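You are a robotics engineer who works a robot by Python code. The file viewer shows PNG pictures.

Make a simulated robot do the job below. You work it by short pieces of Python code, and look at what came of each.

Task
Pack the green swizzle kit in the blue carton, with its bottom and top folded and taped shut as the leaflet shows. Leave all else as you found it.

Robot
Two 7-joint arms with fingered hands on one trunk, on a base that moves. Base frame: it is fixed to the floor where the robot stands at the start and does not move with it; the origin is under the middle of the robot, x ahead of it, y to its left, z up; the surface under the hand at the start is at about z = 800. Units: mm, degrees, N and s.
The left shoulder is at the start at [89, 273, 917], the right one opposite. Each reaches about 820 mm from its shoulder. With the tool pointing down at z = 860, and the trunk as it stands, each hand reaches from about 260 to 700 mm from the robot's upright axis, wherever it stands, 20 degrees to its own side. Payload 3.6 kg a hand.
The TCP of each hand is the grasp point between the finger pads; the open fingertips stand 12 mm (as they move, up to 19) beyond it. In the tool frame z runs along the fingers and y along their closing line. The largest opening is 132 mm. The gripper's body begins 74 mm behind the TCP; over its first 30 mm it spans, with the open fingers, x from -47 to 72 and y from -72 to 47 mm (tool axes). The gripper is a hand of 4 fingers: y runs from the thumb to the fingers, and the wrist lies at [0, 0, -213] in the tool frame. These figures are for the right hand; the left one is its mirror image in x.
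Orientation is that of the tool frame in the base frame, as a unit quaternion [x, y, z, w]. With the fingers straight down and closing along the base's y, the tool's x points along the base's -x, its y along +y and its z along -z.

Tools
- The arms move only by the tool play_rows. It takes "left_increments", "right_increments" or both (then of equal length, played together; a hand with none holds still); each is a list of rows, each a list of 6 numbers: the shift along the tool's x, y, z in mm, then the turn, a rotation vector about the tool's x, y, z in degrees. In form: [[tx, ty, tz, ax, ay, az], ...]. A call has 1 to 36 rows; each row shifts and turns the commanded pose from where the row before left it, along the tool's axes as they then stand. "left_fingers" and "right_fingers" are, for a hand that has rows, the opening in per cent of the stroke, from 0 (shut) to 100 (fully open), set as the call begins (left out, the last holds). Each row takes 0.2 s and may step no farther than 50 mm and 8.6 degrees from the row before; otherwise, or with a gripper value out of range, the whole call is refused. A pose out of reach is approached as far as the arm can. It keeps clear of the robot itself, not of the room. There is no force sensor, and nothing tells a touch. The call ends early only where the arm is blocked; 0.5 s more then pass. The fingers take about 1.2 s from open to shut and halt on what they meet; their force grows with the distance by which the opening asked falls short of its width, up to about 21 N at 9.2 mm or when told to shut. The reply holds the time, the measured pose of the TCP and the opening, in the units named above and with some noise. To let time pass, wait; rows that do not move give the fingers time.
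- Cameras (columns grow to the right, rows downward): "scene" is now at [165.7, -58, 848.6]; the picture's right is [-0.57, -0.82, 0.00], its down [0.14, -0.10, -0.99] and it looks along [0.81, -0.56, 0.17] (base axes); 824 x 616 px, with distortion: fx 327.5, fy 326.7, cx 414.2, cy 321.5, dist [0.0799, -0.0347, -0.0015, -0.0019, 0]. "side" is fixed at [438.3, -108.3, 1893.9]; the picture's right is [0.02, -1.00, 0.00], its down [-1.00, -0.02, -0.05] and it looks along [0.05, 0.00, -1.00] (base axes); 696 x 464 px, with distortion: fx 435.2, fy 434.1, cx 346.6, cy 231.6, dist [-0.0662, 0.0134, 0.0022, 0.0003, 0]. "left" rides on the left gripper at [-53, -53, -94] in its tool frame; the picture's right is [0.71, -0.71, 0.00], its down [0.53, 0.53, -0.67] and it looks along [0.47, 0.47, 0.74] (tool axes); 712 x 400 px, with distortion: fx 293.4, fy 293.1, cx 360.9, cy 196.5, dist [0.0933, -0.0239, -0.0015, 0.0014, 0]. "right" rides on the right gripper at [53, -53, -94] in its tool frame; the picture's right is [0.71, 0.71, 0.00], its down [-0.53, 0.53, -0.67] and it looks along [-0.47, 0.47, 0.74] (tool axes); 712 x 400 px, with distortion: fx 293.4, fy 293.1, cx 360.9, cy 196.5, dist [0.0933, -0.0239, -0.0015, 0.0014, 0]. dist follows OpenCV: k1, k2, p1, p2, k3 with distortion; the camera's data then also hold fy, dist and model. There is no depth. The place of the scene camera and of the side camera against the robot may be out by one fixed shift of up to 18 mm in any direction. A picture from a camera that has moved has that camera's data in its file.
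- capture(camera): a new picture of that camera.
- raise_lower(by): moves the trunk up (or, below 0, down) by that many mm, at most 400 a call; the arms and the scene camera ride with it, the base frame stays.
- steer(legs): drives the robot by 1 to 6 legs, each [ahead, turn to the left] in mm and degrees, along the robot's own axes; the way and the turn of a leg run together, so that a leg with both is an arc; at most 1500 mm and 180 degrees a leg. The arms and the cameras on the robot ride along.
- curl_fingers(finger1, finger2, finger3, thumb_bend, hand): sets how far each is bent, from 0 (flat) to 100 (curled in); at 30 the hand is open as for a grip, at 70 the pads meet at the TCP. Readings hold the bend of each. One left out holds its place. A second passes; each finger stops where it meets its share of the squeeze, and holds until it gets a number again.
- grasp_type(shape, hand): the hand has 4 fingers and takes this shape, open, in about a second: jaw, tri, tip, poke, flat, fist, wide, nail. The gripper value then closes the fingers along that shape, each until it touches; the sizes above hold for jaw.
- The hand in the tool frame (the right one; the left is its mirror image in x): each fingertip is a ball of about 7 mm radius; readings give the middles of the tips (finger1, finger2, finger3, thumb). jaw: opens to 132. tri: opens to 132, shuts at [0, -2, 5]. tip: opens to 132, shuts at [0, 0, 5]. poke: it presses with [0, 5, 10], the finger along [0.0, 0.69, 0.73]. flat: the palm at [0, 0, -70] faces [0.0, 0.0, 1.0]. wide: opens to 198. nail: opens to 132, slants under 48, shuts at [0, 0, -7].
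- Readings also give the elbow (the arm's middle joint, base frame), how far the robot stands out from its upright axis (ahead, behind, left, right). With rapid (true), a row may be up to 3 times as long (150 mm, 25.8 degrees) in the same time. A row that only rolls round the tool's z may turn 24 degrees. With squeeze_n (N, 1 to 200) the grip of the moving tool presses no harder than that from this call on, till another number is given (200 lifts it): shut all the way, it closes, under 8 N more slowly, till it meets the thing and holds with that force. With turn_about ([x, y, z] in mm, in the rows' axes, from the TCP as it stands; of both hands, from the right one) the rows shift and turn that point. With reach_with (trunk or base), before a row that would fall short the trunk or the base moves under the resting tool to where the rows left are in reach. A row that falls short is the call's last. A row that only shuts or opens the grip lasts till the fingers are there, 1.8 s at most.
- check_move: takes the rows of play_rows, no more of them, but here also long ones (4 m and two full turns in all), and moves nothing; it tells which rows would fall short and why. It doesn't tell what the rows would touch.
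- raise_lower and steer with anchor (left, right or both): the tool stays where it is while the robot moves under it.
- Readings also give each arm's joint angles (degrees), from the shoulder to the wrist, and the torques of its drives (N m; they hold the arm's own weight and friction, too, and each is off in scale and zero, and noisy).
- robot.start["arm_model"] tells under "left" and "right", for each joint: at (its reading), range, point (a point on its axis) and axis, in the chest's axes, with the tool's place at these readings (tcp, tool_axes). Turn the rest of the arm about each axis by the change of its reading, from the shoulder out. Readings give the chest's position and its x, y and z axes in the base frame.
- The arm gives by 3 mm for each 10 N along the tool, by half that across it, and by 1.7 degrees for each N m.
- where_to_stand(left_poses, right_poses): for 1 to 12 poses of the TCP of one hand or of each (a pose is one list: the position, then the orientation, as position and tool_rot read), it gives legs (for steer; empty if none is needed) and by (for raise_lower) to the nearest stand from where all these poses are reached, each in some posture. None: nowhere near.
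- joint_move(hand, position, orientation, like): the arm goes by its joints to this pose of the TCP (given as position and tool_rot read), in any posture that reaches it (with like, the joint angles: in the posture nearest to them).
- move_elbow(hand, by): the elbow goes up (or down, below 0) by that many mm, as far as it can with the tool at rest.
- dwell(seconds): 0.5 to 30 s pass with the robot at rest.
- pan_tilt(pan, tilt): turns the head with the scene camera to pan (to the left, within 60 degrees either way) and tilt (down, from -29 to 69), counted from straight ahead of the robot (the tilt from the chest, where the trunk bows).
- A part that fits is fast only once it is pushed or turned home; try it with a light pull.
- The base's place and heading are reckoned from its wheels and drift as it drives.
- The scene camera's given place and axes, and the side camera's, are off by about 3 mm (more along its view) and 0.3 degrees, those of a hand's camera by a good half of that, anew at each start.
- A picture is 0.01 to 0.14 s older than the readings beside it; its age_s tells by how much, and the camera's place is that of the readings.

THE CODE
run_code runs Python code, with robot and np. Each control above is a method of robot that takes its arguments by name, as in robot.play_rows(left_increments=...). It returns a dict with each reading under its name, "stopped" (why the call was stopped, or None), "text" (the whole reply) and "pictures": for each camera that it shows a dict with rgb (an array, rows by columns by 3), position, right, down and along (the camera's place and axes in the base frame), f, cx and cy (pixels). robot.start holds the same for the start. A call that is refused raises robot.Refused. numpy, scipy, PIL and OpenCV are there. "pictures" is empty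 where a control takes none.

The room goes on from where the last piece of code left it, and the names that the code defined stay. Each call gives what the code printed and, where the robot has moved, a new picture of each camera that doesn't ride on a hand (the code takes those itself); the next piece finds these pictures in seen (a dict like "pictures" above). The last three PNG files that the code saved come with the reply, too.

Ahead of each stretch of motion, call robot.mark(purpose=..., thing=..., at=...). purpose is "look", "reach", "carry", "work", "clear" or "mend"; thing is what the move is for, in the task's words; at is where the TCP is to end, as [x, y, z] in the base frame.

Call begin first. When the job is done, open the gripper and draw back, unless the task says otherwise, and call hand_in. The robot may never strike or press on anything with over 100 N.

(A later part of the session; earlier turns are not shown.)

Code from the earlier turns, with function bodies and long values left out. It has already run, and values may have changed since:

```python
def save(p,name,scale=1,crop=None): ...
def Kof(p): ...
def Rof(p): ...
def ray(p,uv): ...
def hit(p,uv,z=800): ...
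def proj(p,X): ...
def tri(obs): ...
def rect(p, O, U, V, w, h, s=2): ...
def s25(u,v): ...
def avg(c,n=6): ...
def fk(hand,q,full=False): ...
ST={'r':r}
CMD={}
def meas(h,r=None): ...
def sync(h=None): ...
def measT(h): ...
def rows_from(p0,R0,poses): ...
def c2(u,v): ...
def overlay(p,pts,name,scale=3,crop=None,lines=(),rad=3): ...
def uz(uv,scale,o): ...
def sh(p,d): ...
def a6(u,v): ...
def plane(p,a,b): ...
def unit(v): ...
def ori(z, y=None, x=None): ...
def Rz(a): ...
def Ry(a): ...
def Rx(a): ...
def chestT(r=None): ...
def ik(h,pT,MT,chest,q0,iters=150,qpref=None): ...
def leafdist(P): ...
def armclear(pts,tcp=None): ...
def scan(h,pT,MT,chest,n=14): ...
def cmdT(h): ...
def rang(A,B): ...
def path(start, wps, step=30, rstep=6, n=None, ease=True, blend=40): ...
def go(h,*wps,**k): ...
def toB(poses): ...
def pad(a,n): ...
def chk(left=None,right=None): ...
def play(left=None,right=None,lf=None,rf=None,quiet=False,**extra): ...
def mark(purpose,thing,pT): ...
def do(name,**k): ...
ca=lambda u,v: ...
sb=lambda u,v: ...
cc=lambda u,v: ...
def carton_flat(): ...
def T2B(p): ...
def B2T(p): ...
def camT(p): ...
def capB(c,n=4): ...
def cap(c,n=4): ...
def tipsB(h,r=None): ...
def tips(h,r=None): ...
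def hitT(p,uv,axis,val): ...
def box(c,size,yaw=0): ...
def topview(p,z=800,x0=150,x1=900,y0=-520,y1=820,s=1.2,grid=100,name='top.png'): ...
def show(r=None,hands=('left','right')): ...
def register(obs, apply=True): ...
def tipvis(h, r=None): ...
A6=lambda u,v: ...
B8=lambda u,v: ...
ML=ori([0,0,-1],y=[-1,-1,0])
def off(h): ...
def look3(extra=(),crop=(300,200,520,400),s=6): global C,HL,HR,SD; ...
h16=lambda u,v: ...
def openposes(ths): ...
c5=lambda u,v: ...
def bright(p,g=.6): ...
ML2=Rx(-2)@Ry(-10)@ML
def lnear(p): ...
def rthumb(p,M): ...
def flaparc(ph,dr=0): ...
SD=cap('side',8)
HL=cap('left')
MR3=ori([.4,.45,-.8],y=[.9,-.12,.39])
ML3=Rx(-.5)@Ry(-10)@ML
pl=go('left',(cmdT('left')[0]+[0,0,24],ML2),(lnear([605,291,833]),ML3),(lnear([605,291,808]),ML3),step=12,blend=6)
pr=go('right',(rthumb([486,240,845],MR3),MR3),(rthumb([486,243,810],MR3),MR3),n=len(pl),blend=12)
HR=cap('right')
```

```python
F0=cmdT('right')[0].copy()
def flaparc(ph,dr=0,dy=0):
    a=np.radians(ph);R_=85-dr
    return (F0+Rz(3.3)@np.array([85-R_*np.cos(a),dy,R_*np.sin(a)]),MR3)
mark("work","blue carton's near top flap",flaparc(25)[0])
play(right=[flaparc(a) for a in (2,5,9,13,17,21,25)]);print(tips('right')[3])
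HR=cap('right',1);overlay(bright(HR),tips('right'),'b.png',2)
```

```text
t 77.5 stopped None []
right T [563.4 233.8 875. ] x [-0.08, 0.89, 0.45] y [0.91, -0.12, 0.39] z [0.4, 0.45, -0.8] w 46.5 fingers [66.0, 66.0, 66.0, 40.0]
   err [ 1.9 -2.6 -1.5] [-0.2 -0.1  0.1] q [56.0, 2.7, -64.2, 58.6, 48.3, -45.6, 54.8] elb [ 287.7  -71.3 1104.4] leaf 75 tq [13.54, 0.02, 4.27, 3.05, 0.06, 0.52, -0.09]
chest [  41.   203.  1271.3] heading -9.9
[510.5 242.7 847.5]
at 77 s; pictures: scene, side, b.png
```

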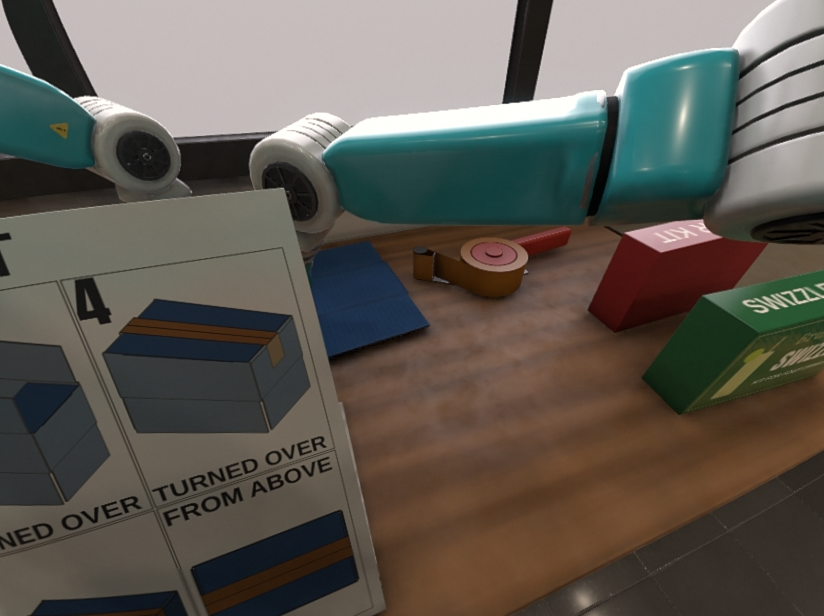

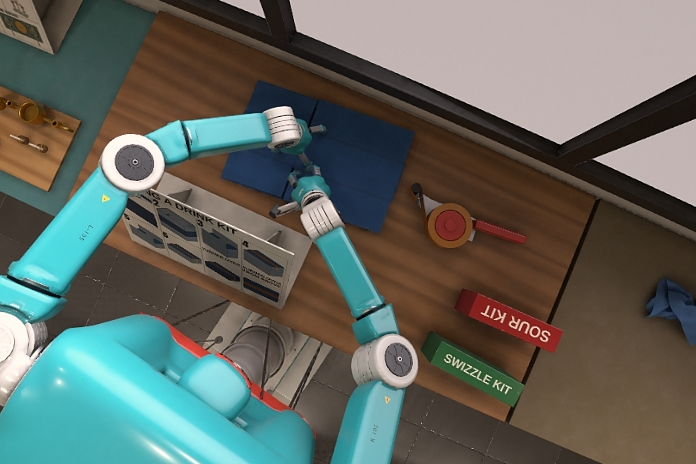

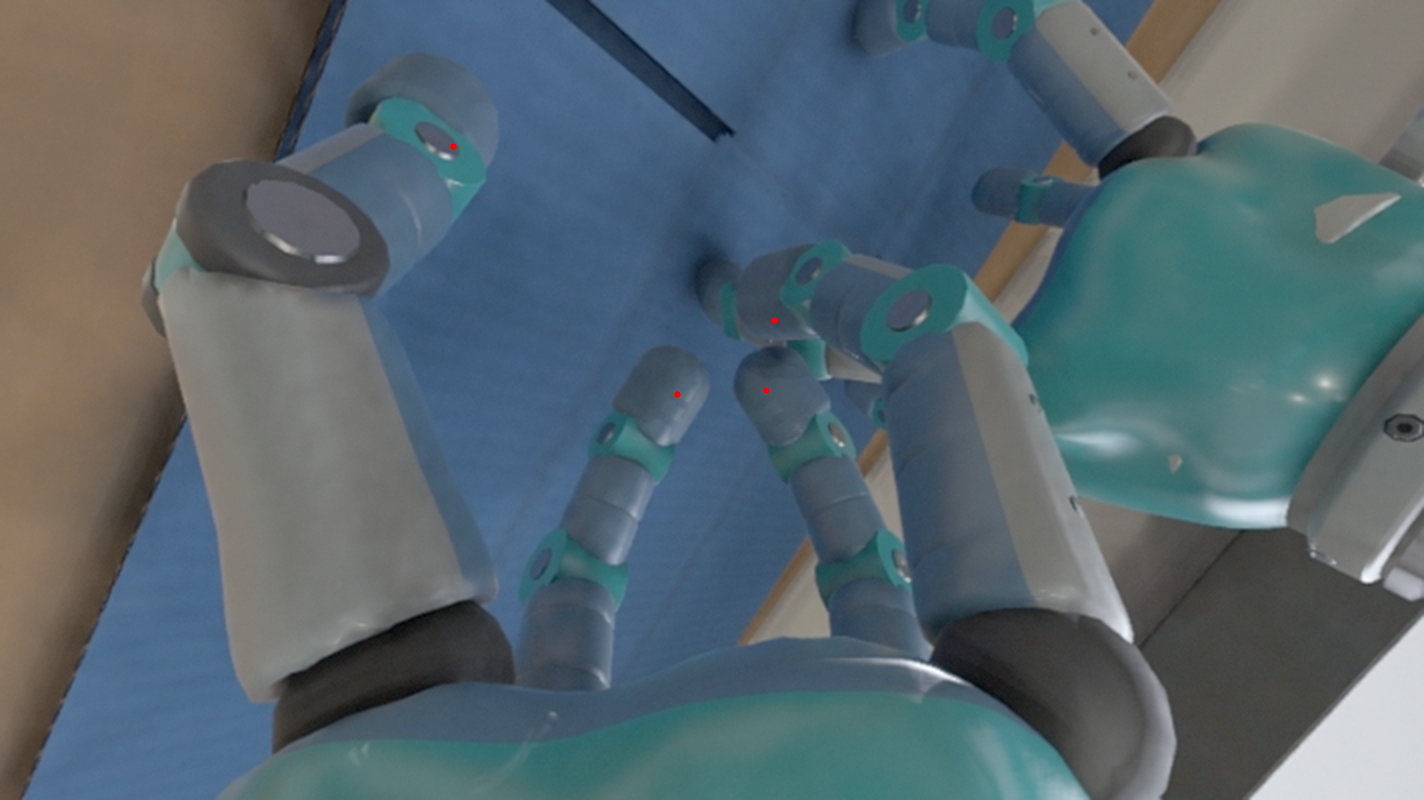

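```python
print('edge',hitT(HR,[c2(296,152),c2(348,3),c2(186,425),c2(27,795)],2,812),'slot end',hitT(HR,c2(722,137),2,812))
SD=cap('side',4);topview(SD,z=810,x0=420,x1=820,y0=-60,y1=520,s=2.6,grid=50)
show();print(tips('left'))
HL=cap('left');overlay(bright(HL),tips('left'),'a.png',2)
```

```text
edge [[501.7 224.9 812. ]
 [499.3 252.4 812. ]
 [506.1 164.5 812. ]
 [513.8  62.7 812. ]] slot end [582.1 282.7 812. ]
t 77.5 stopped None []
left T [648.2 291.6 832.1] x [0.7, -0.7, 0.13] y [-0.7, -0.71, -0.09] z [0.16, -0.03, -0.99] w 106.1 jaw [38.0, 39.0, 38.0, 38.0]
   err [ 4.   0.7 10.4] [-1.   0.9  0.1] q [73.1, 23.7, -102.3, 47.7, -86.1, 50.0, 96.4] elb [ 425.9  451.3 1193.8] leaf 117 tq [4.68, 0.01, -0.76, 1.2, 0.17, 0.0, -0.05]
right T [563.4 233.8 875. ] x [-0.08, 0.89, 0.45] y [0.91, -0.12, 0.39] z [0.4, 0.45, -0.8] w 46.5 fingers [66.0, 66.0, 66.0, 40.0]
   err [ 1.9 -2.6 -1.5] [-0.2 -0.1  0.1] q [56.0, 2.7, -64.2, 58.6, 48.3, -45.6, 54.8] elb [ 287.7  -71.3 1104.4] leaf 75 tq [13.54, 0.02, 4.27, 3.05, 0.06, 0.52, -0.09]
chest [  41.   203.  1271.3] heading -9.9
[[606.9 333.4 819.6]
 [608.5 250.  821.8]
 [690.6 248.6 835.1]
 [691.  334.6 832.8]]
at 77 s; pictures: top.png, a.png
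```

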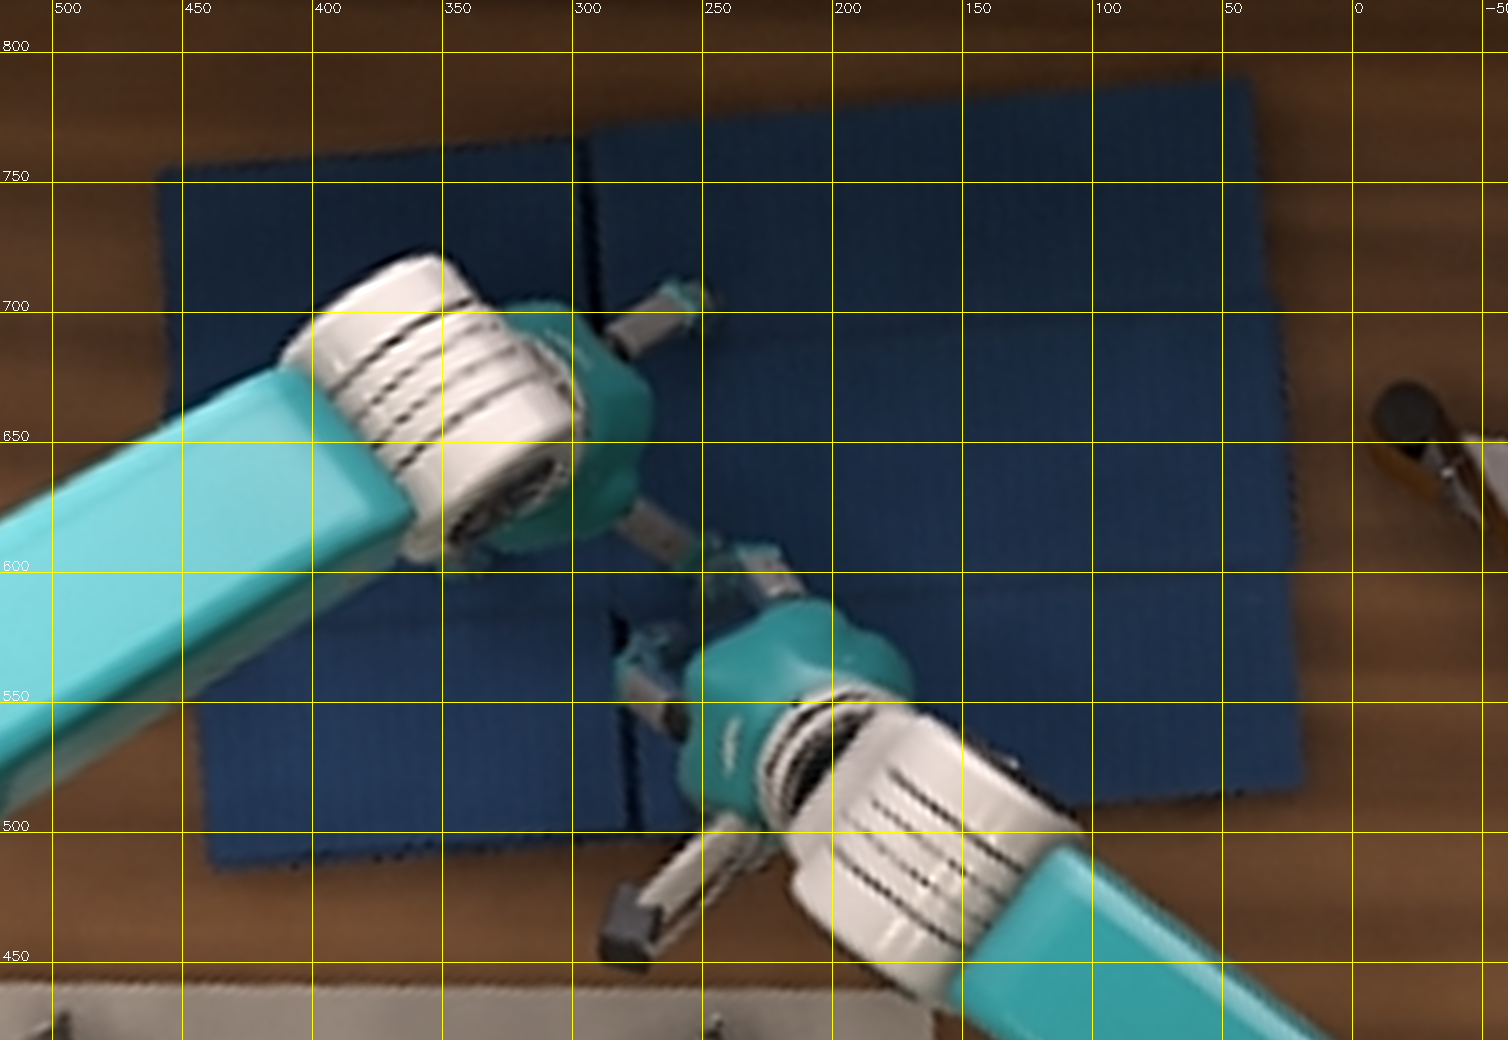

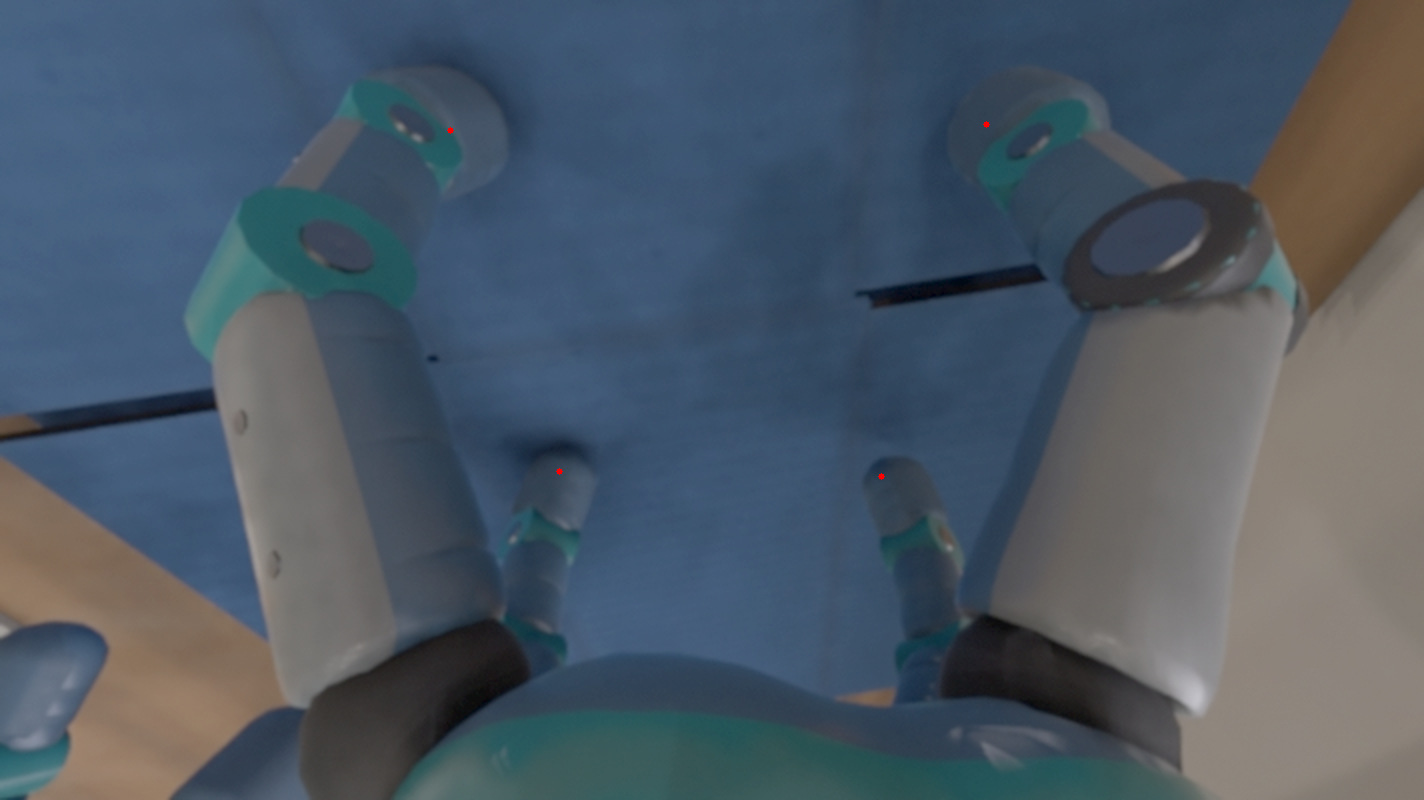

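```python
OFFR=np.array([2.3,-1,-2.8])
pr=go('right',(rthumb([487,247,835],MR3),MR3),(rthumb([487,247,812],MR3),MR3),(rthumb([494,247,809],MR3),MR3),step=11,blend=6)
pl=go('left',(cmdT('left')[0]+[-4,0,-7],ML3),n=4)
mark("mend","blue carton's near top flap",pr[-1][0])
play(left=pl,right=pr);print(tips('right')[3],tips('left')[:2])
r=do('curl_fingers',hand='right',thumb_bend=50);show();print(tips('right')[3],tips('left')[:2])
HR=cap('right',1);overlay(bright(HR),tips('right'),'a.png',2)
mark("work","blue carton's near top flap",cmdT('right')[0]+[0,0,8])
play(right=go('right',(cmdT('right')[0]+[1,0,8],MR3),n=3));print(tips('right')[3])
HR=cap('right',1);overlay(bright(HR),tips('right'),'b.png',2)
```

```text
!! time: 79.4
left_position: [698.7, 13.2, 831.5]
left_tool_rot: [0.826, -0.558, 0.079, -0.006]
left_width: 104.8
left_shape: jaw
left_bend: [38.0, 39.0, 38.0, 38.0]
left_fingertips: [[-59.9, 0.2, 4.8], [-1.0, 58.3, 4.9], [60.2, 0.7, 4.8], [-0.3, -60.5, 5.0]]
left_joint angles: [73.1, 23.5, -102.5, 47.5, -86.3, 50.2, 96.9]
left_joint torques: [-2.18, -2.94, -2.75, 3.12, 0.98, 0.82, -0.15]
left_elbow: [560.9, 248.7, 1195.4]
right_position: [583.4, 3.7, 837.1]
right_tool_rot: [0.8, 0.51, 0.314, 0.045]
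right_width: 46.5
right_shape: fingers
right_bend: [66.0, 66.0, 66.0, 40.0]
right_fingertips: [[13.9, 0.7, 5.0], [-0.2, 13.8, 5.4], [-14.7, 0.4, 4.9], [-0.3, -60.1, 4.8]]
right_joint angles: [52.7, 1.6, -67.1, 56.5, 45.8, -41.4, 55.8]
right_joint torques: [12.67, -1.01, 4.01, 3.81, -0.08, 0.44, 0.0]
right_elbow: [212.0, -161.1, 1084.6]
left joints allow a turn about the tool's z of: [270.0, -70.0]
right joints allow a turn about the tool's z of: [90.0, -210.0]
trunk travel left (down, up): [-549.0, 127.0]
robot x, y, heading: [107.9, 176.8, -33.6]
stands out: [646.0, 260.0, 390.0, 350.0]
chest position: [106.9, 175.5, 1271.4]
chest axes: [[0.8339, -0.5519, -0.0035], [0.5519, 0.8339, 0.0004], [0.0027, -0.0023, 1.0]]
head pan, tilt: [-10.0, 42.0]
t 79.4 stopped None []
left T [648.1 292.  831.5] x [0.7, -0.7, 0.12] y [-0.69, -0.72, -0.1] z [0.16, -0.02, -0.99] w 104.8 jaw [38.0, 39.0, 38.0, 38.0]
   err [ 7.9  1.2 16.8] [-0.5  1.   0.5] q [73.1, 23.5, -102.5, 47.5, -86.3, 50.2, 96.9] elb [ 427.3  452.2 1195.4] leaf 116 tq [-2.18, -2.94, -2.75, 3.12, 0.98, 0.82, -0.15]
right T [546.4 236.9 837.1] x [-0.08, 0.89, 0.46] y [0.91, -0.12, 0.39] z [0.4, 0.45, -0.8] w 46.5 fingers [66.0, 66.0, 66.0, 40.0]
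   err [ 3.  -1.9 -1.6] [-0.1 -0.1 -0.1] q [52.7, 1.6, -67.1, 56.5, 45.8, -41.4, 55.8] elb [ 272.6  -63.3 1084.6] leaf 75 tq [12.67, -1.01, 4.01, 3.81, -0.08, 0.44, 0.0]
chest [  41.   202.7 1271.4] heading -9.9
[493.5 246.  809.6] [[606.5 333.6 819.3]
 [607.9 250.9 820.8]]
t 80.6 stopped None []
left T [648.9 291.2 833. ] x [0.7, -0.7, 0.13] y [-0.69, -0.71, -0.1] z [0.16, -0.02, -0.99] w 105.4 jaw [38.0, 38.0, 38.0, 38.0]
   err [ 8.7  0.4 18.3] [-0.7  0.6  0.4] q [73.1, 23.5, -102.5, 47.5, -86.4, 50.0, 97.0] elb [ 428.4  452.9 1195.6] leaf 116 tq [-2.13, -2.96, -2.59, 4.04, 1.1, 1.03, -0.23]
right T [536.8 239.1 835.7] x [-0.08, 0.89, 0.45] y [0.92, -0.11, 0.38] z [0.38, 0.45, -0.81] w 32.6 fingers [66.0, 66.0, 66.0, 46.0]
   err [-6.6  0.4 -3. ] [-0.3  0.9  0.6] q [52.5, 1.7, -67.4, 57.4, 46.6, -42.4, 55.7] elb [ 274.1  -65.6 1084.2] leaf 71 tq [19.32, 4.52, 8.21, 1.09, -2.1, 2.55, -0.06]
chest [  39.5  202.2 1272. ] heading -9.9
[496.6 246.4 814.2] [[608.2 332.4 820. ]
 [608.7 250.1 822.2]]
t 81.6 stopped None []
right T [538.  238.5 844.6] x [-0.08, 0.89, 0.46] y [0.92, -0.11, 0.37] z [0.38, 0.45, -0.81] w 32.7 fingers [66.0, 66.0, 66.0, 46.0]
   err [-6.4 -0.3 -2.1] [-0.2  1.   0.6] q [52.9, 2.2, -67.0, 58.7, 46.7, -43.5, 56.1] elb [ 277.1  -69.8 1087.4] leaf 70 tq [20.02, 4.53, 8.46, 0.98, -2.25, 2.6, -0.02]
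chest [  39.4  202.1 1272. ] heading -9.9
[498.5 244.9 824.1]
at 82 s; pictures: scene, side, a.png, b.png
```

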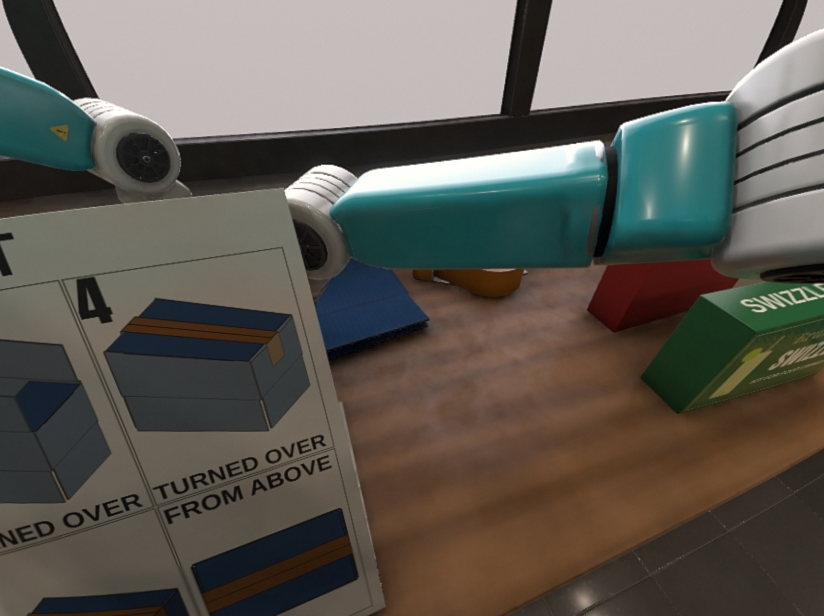

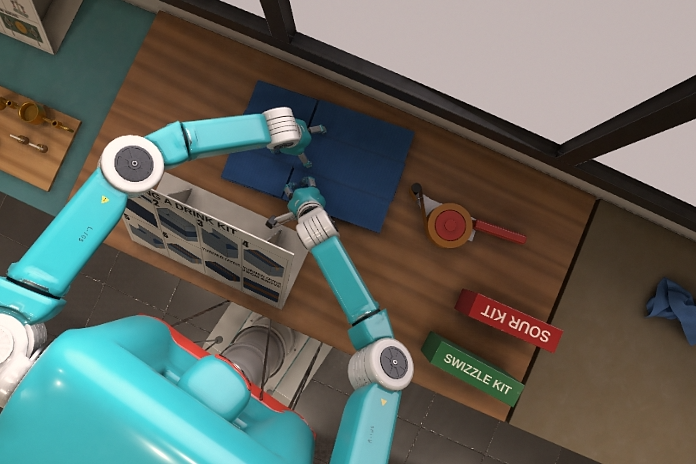

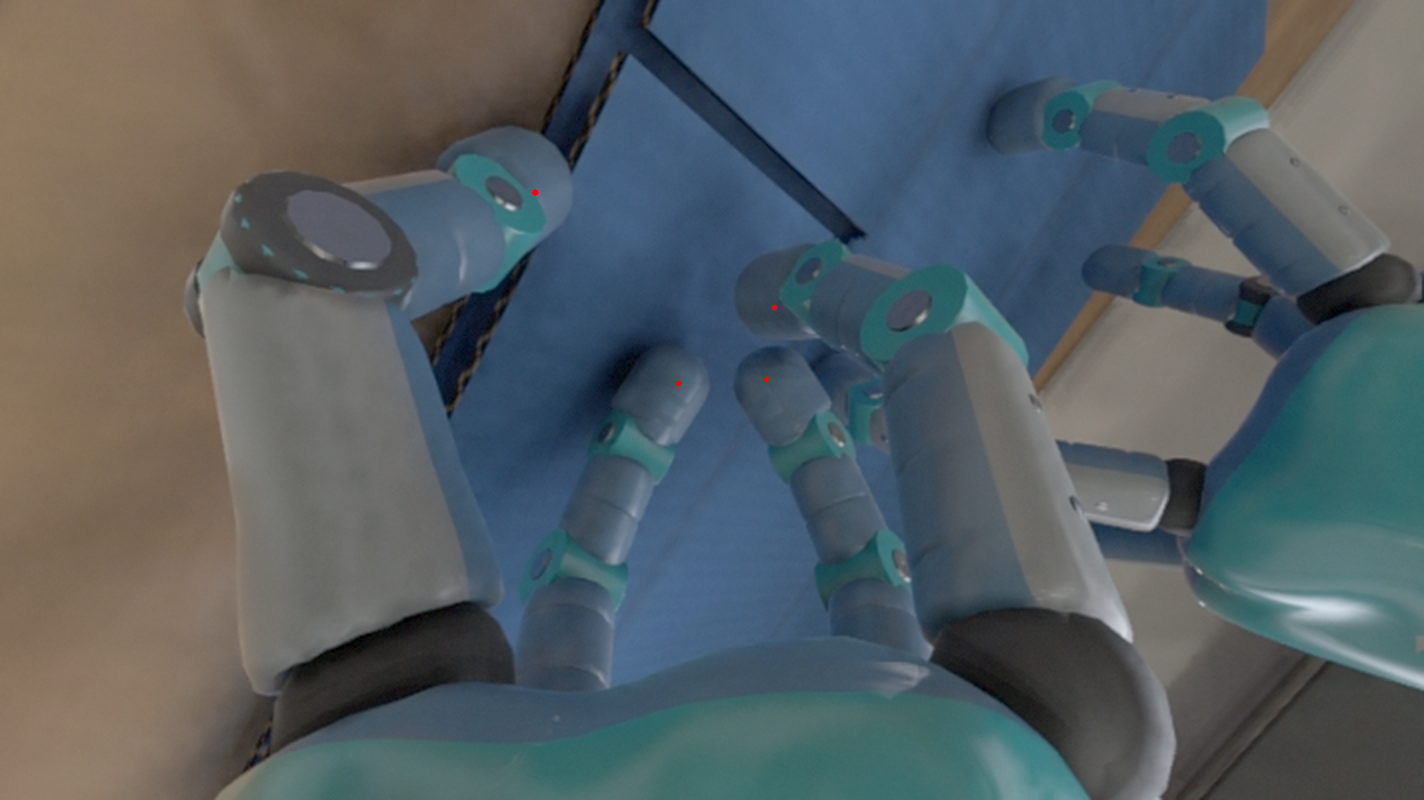

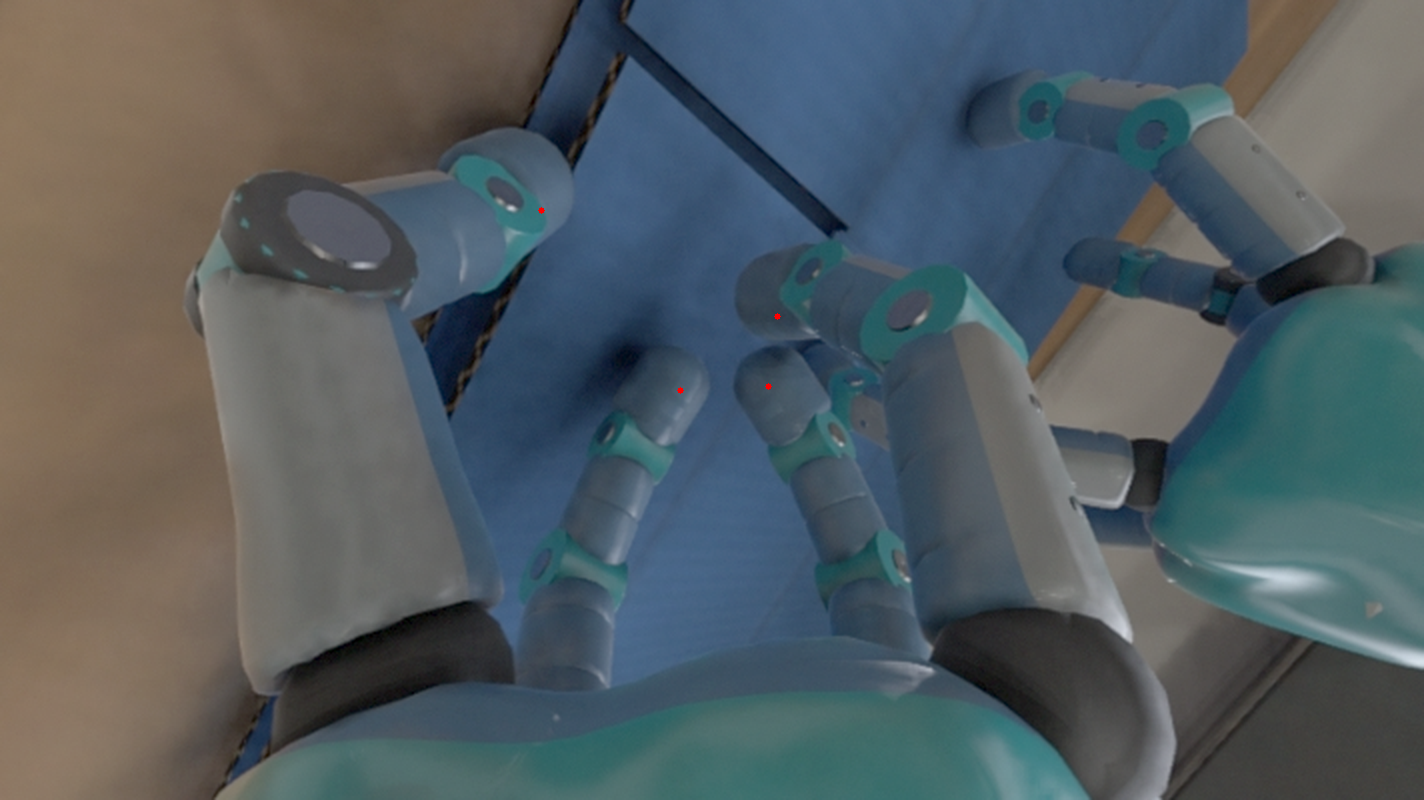

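```python
TH=np.array([0,-40,5.]);HNG=np.array([585.5,246,810.5]);RC=Rz(4.2)
def uvec(a): a=np.radians(a);return np.array([-np.cos(a),0,np.sin(a)])
def nvec(a): a=np.radians(a);return np.array([-np.sin(a),0,-np.cos(a)])
def edgepose(a,pre,dy=0): return (rthumb(HNG+RC@((85-pre)*uvec(a)+[-4,dy,0]),MR3),MR3)
def facepose(a,rho,dy): return (rthumb(HNG+RC@(rho*uvec(a)+10.5*nvec(a)+[4,dy,0]),MR3),MR3)
print(cmdT('right')[0],edgepose(10,14)[0])
d0=cmdT('right')[0]-edgepose(10,14)[0]
A_=[14,20,26,32,38,44,50];pre=[14,13,12,11,10,8,6]
pr=[(edgepose(a,p)[0]+d0*(50-a)/40,MR3) for a,p in zip(A_,pre)]
mark("work","blue carton's near top flap",facepose(55,66,-90)[0])
kw=dict(right_increments=rows_from(*CMD['right'],toB(pr)));r=robot.play_rows(**kw);ST['r']=r;CMD['right']=toB(pr)[-1];show(hands=['right']);print(tips('right')[3])
HR=cap('right',1);overlay(bright(HR),tips('right'),'a.png',2)
```

```text
[544.4 238.8 846.7] [544.  234.6 845.2]
t 83.5 stopped None []
right T [564.5 234.2 891.4] x [-0.08, 0.89, 0.46] y [0.91, -0.12, 0.39] z [0.4, 0.45, -0.8] w 11.9 fingers [66.0, 66.0, 66.0, 56.0]
   err [ 1.4 -1.8 -2. ] [-0.1 -0.1 -0.1] q [57.1, 3.8, -63.6, 61.3, 48.6, -47.8, 56.1] elb [ 291.6  -74.7 1105.8] leaf 76 tq [13.4, 0.43, 4.43, 3.2, 0.06, 0.54, -0.07]
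chest [  40.7  203.  1272.6] heading -9.9
[544.3 237.1 881.5]
at 83 s; pictures: scene, side, a.png
```

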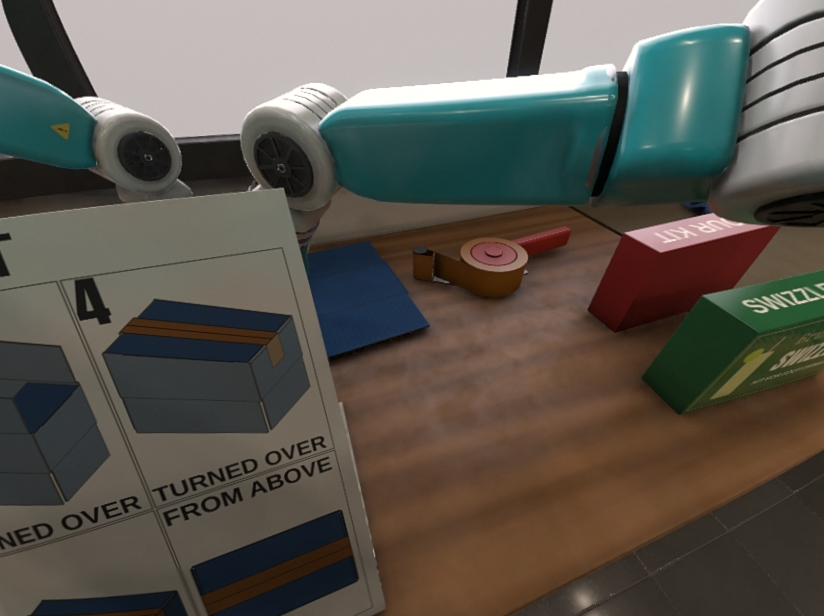

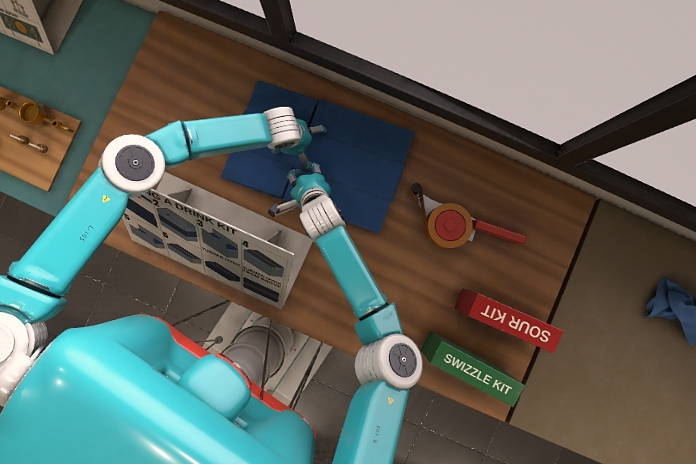

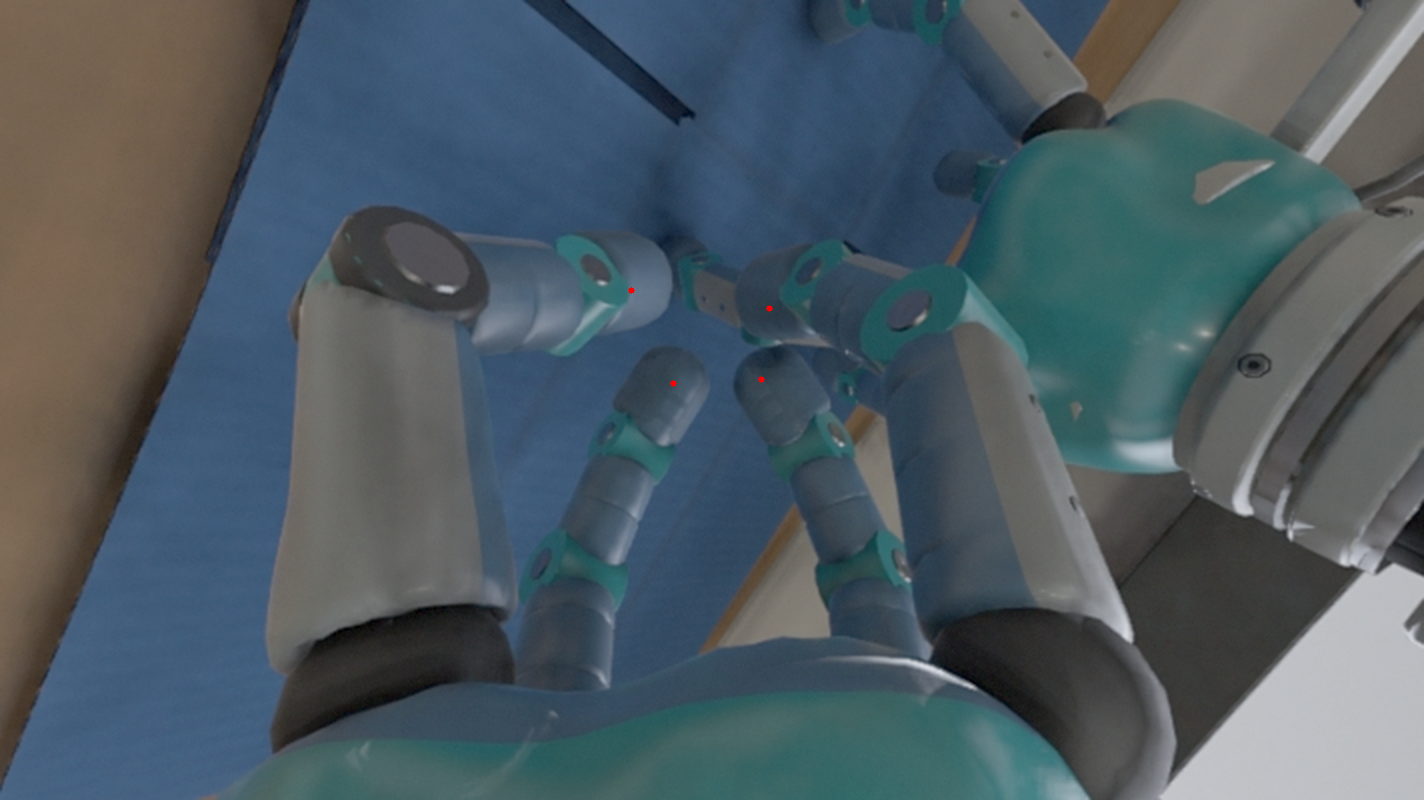

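```python
print('edge',hitT(HR,[c2(246,182),c2(309,3),c2(150,432),c2(6,780)],2,812),'slot end',hitT(HR,c2(685,120),2,812))
SD=cap('side',4);topview(SD,z=810,x0=420,x1=820,y0=-60,y1=520,s=2.6,grid=50)
show();print(tips('left'))
```

```text
edge [[502.6 210.9 812. ]
 [499.8 247.9 812. ]
 [507.5 149.6 812. ]
 [515.4  44.7 812. ]] slot end [583.6 282.2 812. ]
t 83.5 stopped None []
left T [648.7 291.1 832.6] x [0.7, -0.7, 0.12] y [-0.69, -0.71, -0.1] z [0.16, -0.01, -0.99] w 105.5 jaw [38.0, 38.0, 38.0, 38.0]
   err [ 8.5  0.3 17.9] [-0.4  1.1  0.4] q [73.2, 23.4, -102.4, 47.5, -86.2, 50.5, 96.6] elb [ 426.1  454.3 1196.1] leaf 117 tq [-1.45, -3.47, -2.88, 3.56, 0.87, 0.61, -0.01]
right T [564.5 234.2 891.4] x [-0.08, 0.89, 0.46] y [0.91, -0.12, 0.39] z [0.4, 0.45, -0.8] w 11.9 fingers [66.0, 66.0, 66.0, 56.0]
   err [ 1.4 -1.8 -2. ] [-0.1 -0.1 -0.1] q [57.1, 3.8, -63.6, 61.3, 48.6, -47.8, 56.1] elb [ 291.6  -74.7 1105.8] leaf 76 tq [13.4, 0.43, 4.43, 3.2, 0.06, 0.54, -0.07]
chest [  40.7  203.  1272.6] heading -9.9
[[608.5 332.3 819.2]
 [608.7 248.7 820.7]
 [691.4 248.4 835.1]
 [691.2 334.5 833.6]]
at 83 s; pictures: top.png
```

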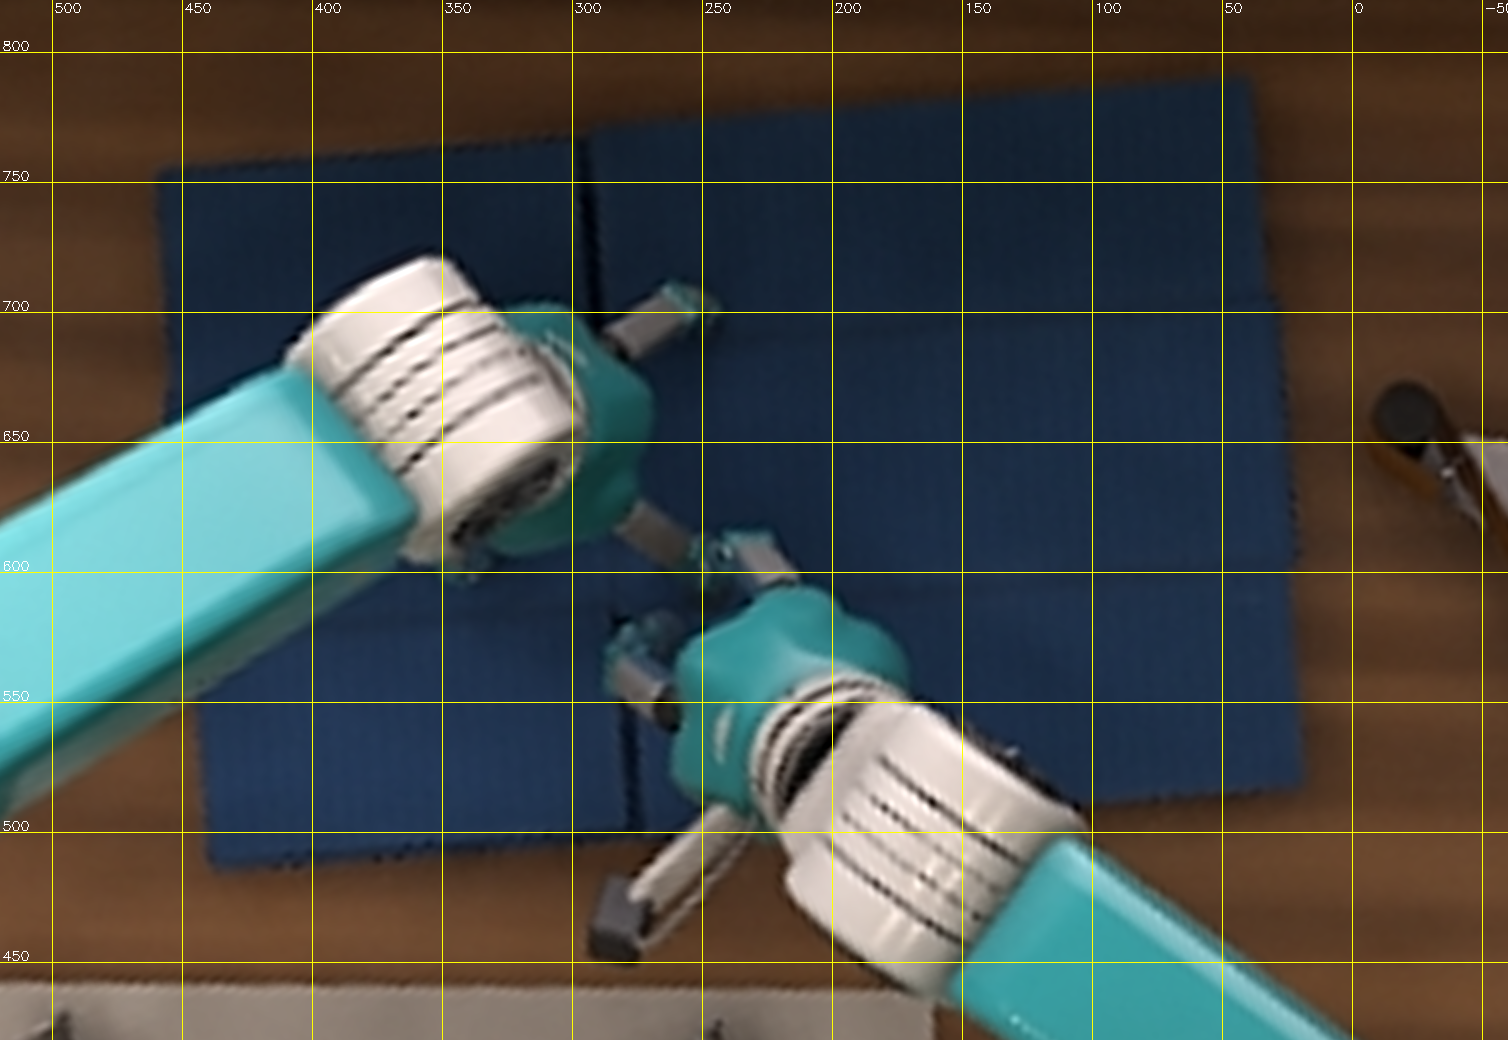

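```python
def play(left=None,right=None,lf=None,rf=None,quiet=False,tol=25,**extra):
    n=max(len(left or []),len(right or []));PB={h:toB(pad(ps,n)) for h,ps in (('left',left),('right',right)) if ps}
    for i in range(0,n,36):
        kw=dict(extra)
        for h,ps in PB.items():
            kw[h+'_increments']=rows_from(*CMD[h],ps[i:i+36])
            f=lf if h=='left' else rf
            if f is not None and i==0: kw[h+'_fingers']=f
        r=robot.play_rows(**kw);ST['r']=r
        for h,ps in PB.items(): CMD[h]=ps[i:i+36][-1]
        if r['stopped'] or any(np.linalg.norm(meas(h)[0]-CMD[h][0])>tol for h in PB):
            print('!!',r['text']);break
    if not quiet: show(hands=list(PB))
    return r
def rel(h,d,M=None,**k):
    p,M0=cmdT(h);return path((p,M0),[(p+np.array(d,float),M0 if M is None else M)],**k)
TH=np.array([0,-72.8,5.]);OFFR=np.array([2.3,-1.3,-2.3])
r=do('curl_fingers',hand='right',thumb_bend=30)
mark("mend","blue carton's near top flap",rthumb([492,246,810],MR3))
play(right=go('right',(rthumb([486,246,822],MR3),MR3),(rthumb([491,246,809.5],MR3),MR3),step=12,blend=4),quiet=True);print(tips('right')[3])
r=do('curl_fingers',hand='right',thumb_bend=38);show(hands=['right']);print(tips('right')[3])
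mark("work","blue carton's near top flap",cmdT('right')[0]+[1,0,11])
play(right=rel('right',[1,0,11],n=3));print(tips('right')[3])
HR=cap('right',1);overlay(bright(HR),tips('right'),'a.png',2)
```

```text
[488.3 245.4 808.3]
t 87.8 stopped None []
right T [552.1 234.8 842.3] x [-0.08, 0.89, 0.46] y [0.92, -0.12, 0.38] z [0.39, 0.45, -0.8] w 49.7 fingers [66.0, 66.0, 66.0, 42.0]
   err [-1.1 -1.6 -1.9] [-0.1  0.3  0.1] q [54.0, 1.4, -66.8, 55.2, 48.3, -41.6, 54.1] elb [ 278.6  -65.4 1092.8] leaf 78 tq [15.32, 1.85, 5.39, 2.67, -0.74, 1.16, -0.07]
chest [  40.3  202.9 1270.7] heading -9.9
[496.7 244.5 813.3]
t 89.0 stopped None []
right T [557.2 234.9 853.8] x [-0.08, 0.89, 0.45] y [0.91, -0.11, 0.39] z [0.4, 0.45, -0.8] w 46.3 fingers [66.0, 66.0, 66.0, 40.0]
   err [ 3.  -1.5 -1.4] [-0.2 -0.   0.2] q [54.7, 2.2, -66.2, 57.0, 47.8, -42.9, 55.1] elb [ 279.3  -67.7 1093.1] leaf 77 tq [13.15, -0.67, 4.18, 3.24, 0.06, 0.51, -0.06]
chest [  41.   202.3 1270.8] heading -9.9
[504.7 243.6 826.6]
at 89 s; pictures: scene, side, a.png
```

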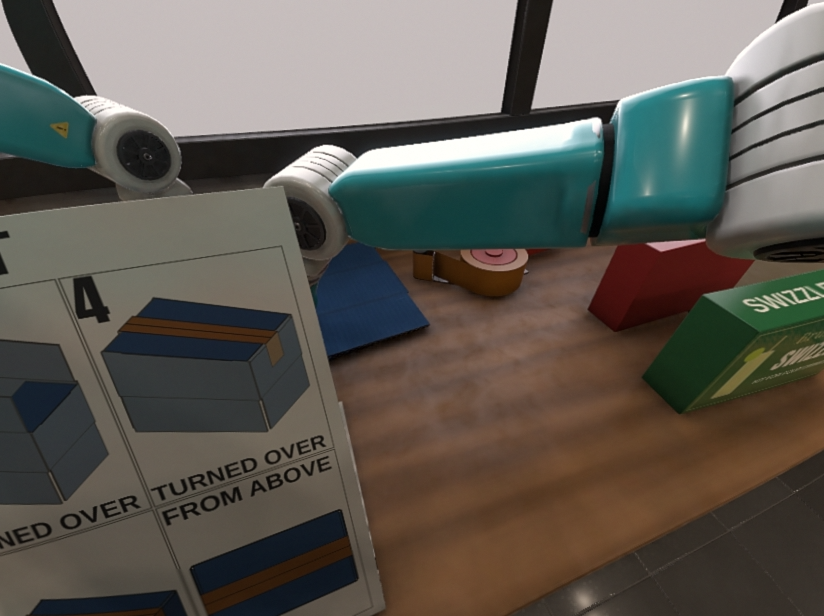

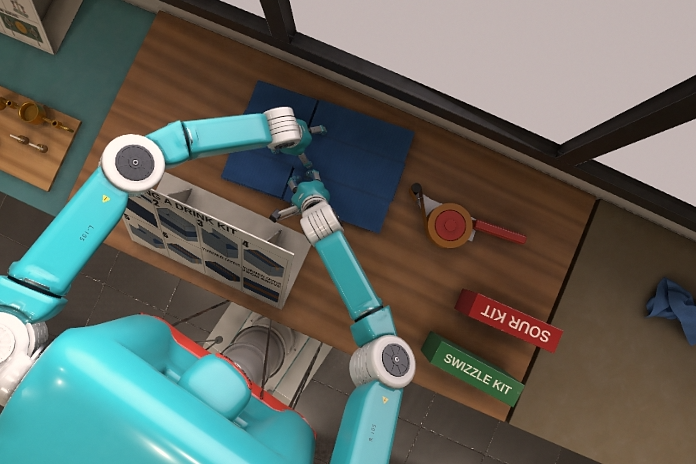

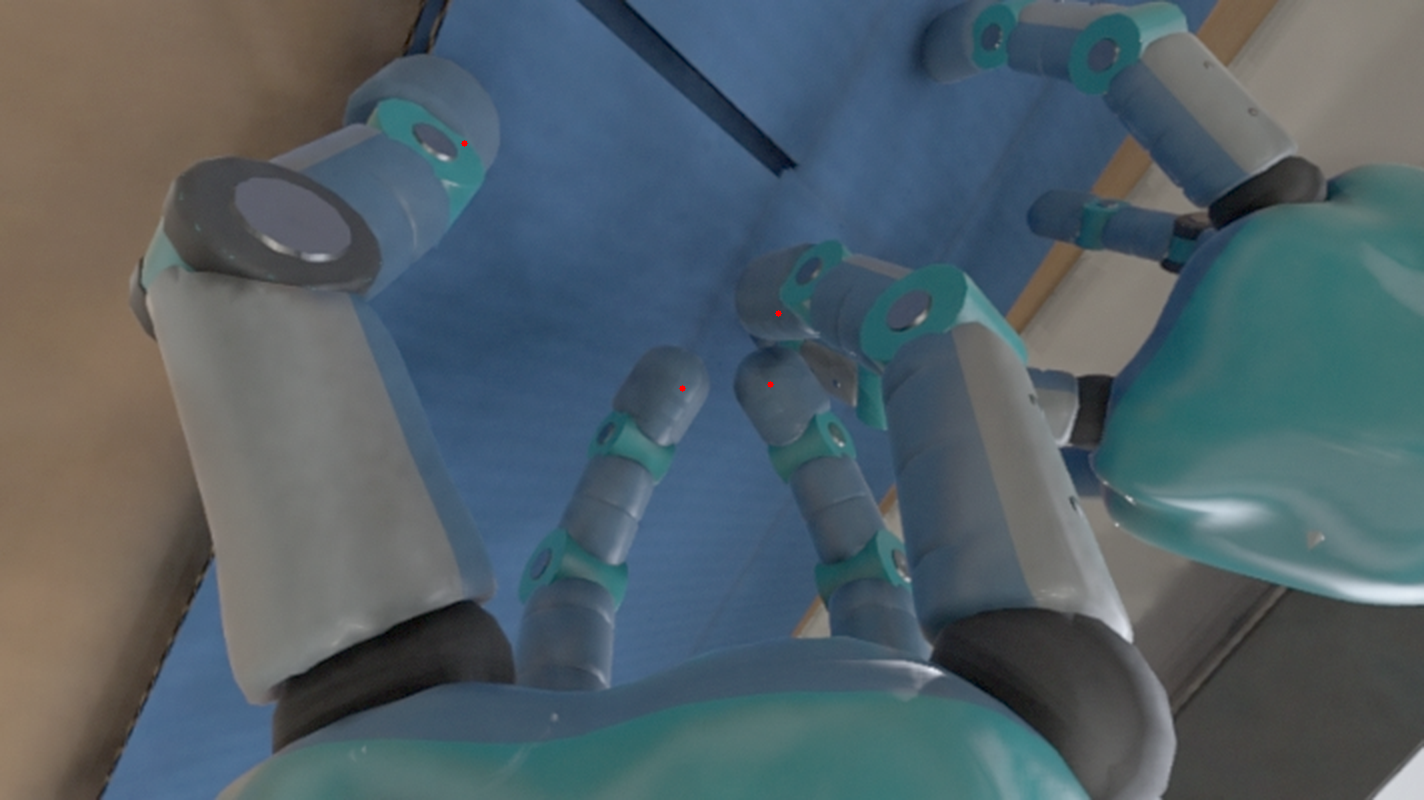

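```python
r=do('curl_fingers',hand='right',thumb_bend=30)
OFFR=np.array([2.5,-1.3,-2.3])
mark("mend","blue carton's near top flap",rthumb([501,246,808],MR3))
play(right=go('right',(rthumb([487,246,818],MR3),MR3),(rthumb([490,246,808],MR3),MR3),(rthumb([501,246,808],MR3),MR3),step=5,blend=2));print(tips('right')[3])
HR=cap('right',1);overlay(bright(HR),tips('right'),'a.png',3.5,(100,0,450,220))
mark("work","blue carton's near top flap",cmdT('right')[0])
r=do('curl_fingers',hand='right',thumb_bend=40);show(hands=['right']);print(tips('right')[3])
HR=cap('right',1);overlay(bright(HR),tips('right'),'b.png',3.5,(100,0,450,220))
```

```text
t 92.2 stopped None []
right T [564.7 236.8 841.6] x [-0.08, 0.89, 0.45] y [0.91, -0.11, 0.39] z [0.4, 0.45, -0.8] w 65.6 fingers [66.0, 66.0, 66.0, 30.0]
   err [ 1.7  0.3 -1.1] [-0.2 -0.   0.2] q [55.1, -0.5, -65.7, 50.2, 50.6, -40.1, 50.4] elb [ 281.6  -53.7 1097.2] leaf 82 tq [13.01, -0.01, 3.61, 3.72, -0.11, 0.52, 0.01]
chest [  41.1  202.3 1270.8] heading -9.9
[493.5 247.3 809.2]
t 93.5 stopped None []
right T [557.6 236.4 840.2] x [-0.08, 0.89, 0.46] y [0.92, -0.11, 0.38] z [0.38, 0.45, -0.8] w 51.6 fingers [66.0, 66.0, 66.0, 41.0]
   err [-5.4 -0.1 -2.5] [-0.1  0.8  0.5] q [54.8, -0.2, -66.0, 51.3, 51.1, -41.0, 50.5] elb [ 277.8  -52.7 1092.7] leaf 78 tq [19.31, 4.76, 7.37, 1.5, -1.85, 2.76, -0.05]
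chest [  39.7  203.3 1272.4] heading -9.9
[498.2 245.1 813.6]
at 94 s; pictures: scene, side, a.png, b.png
```

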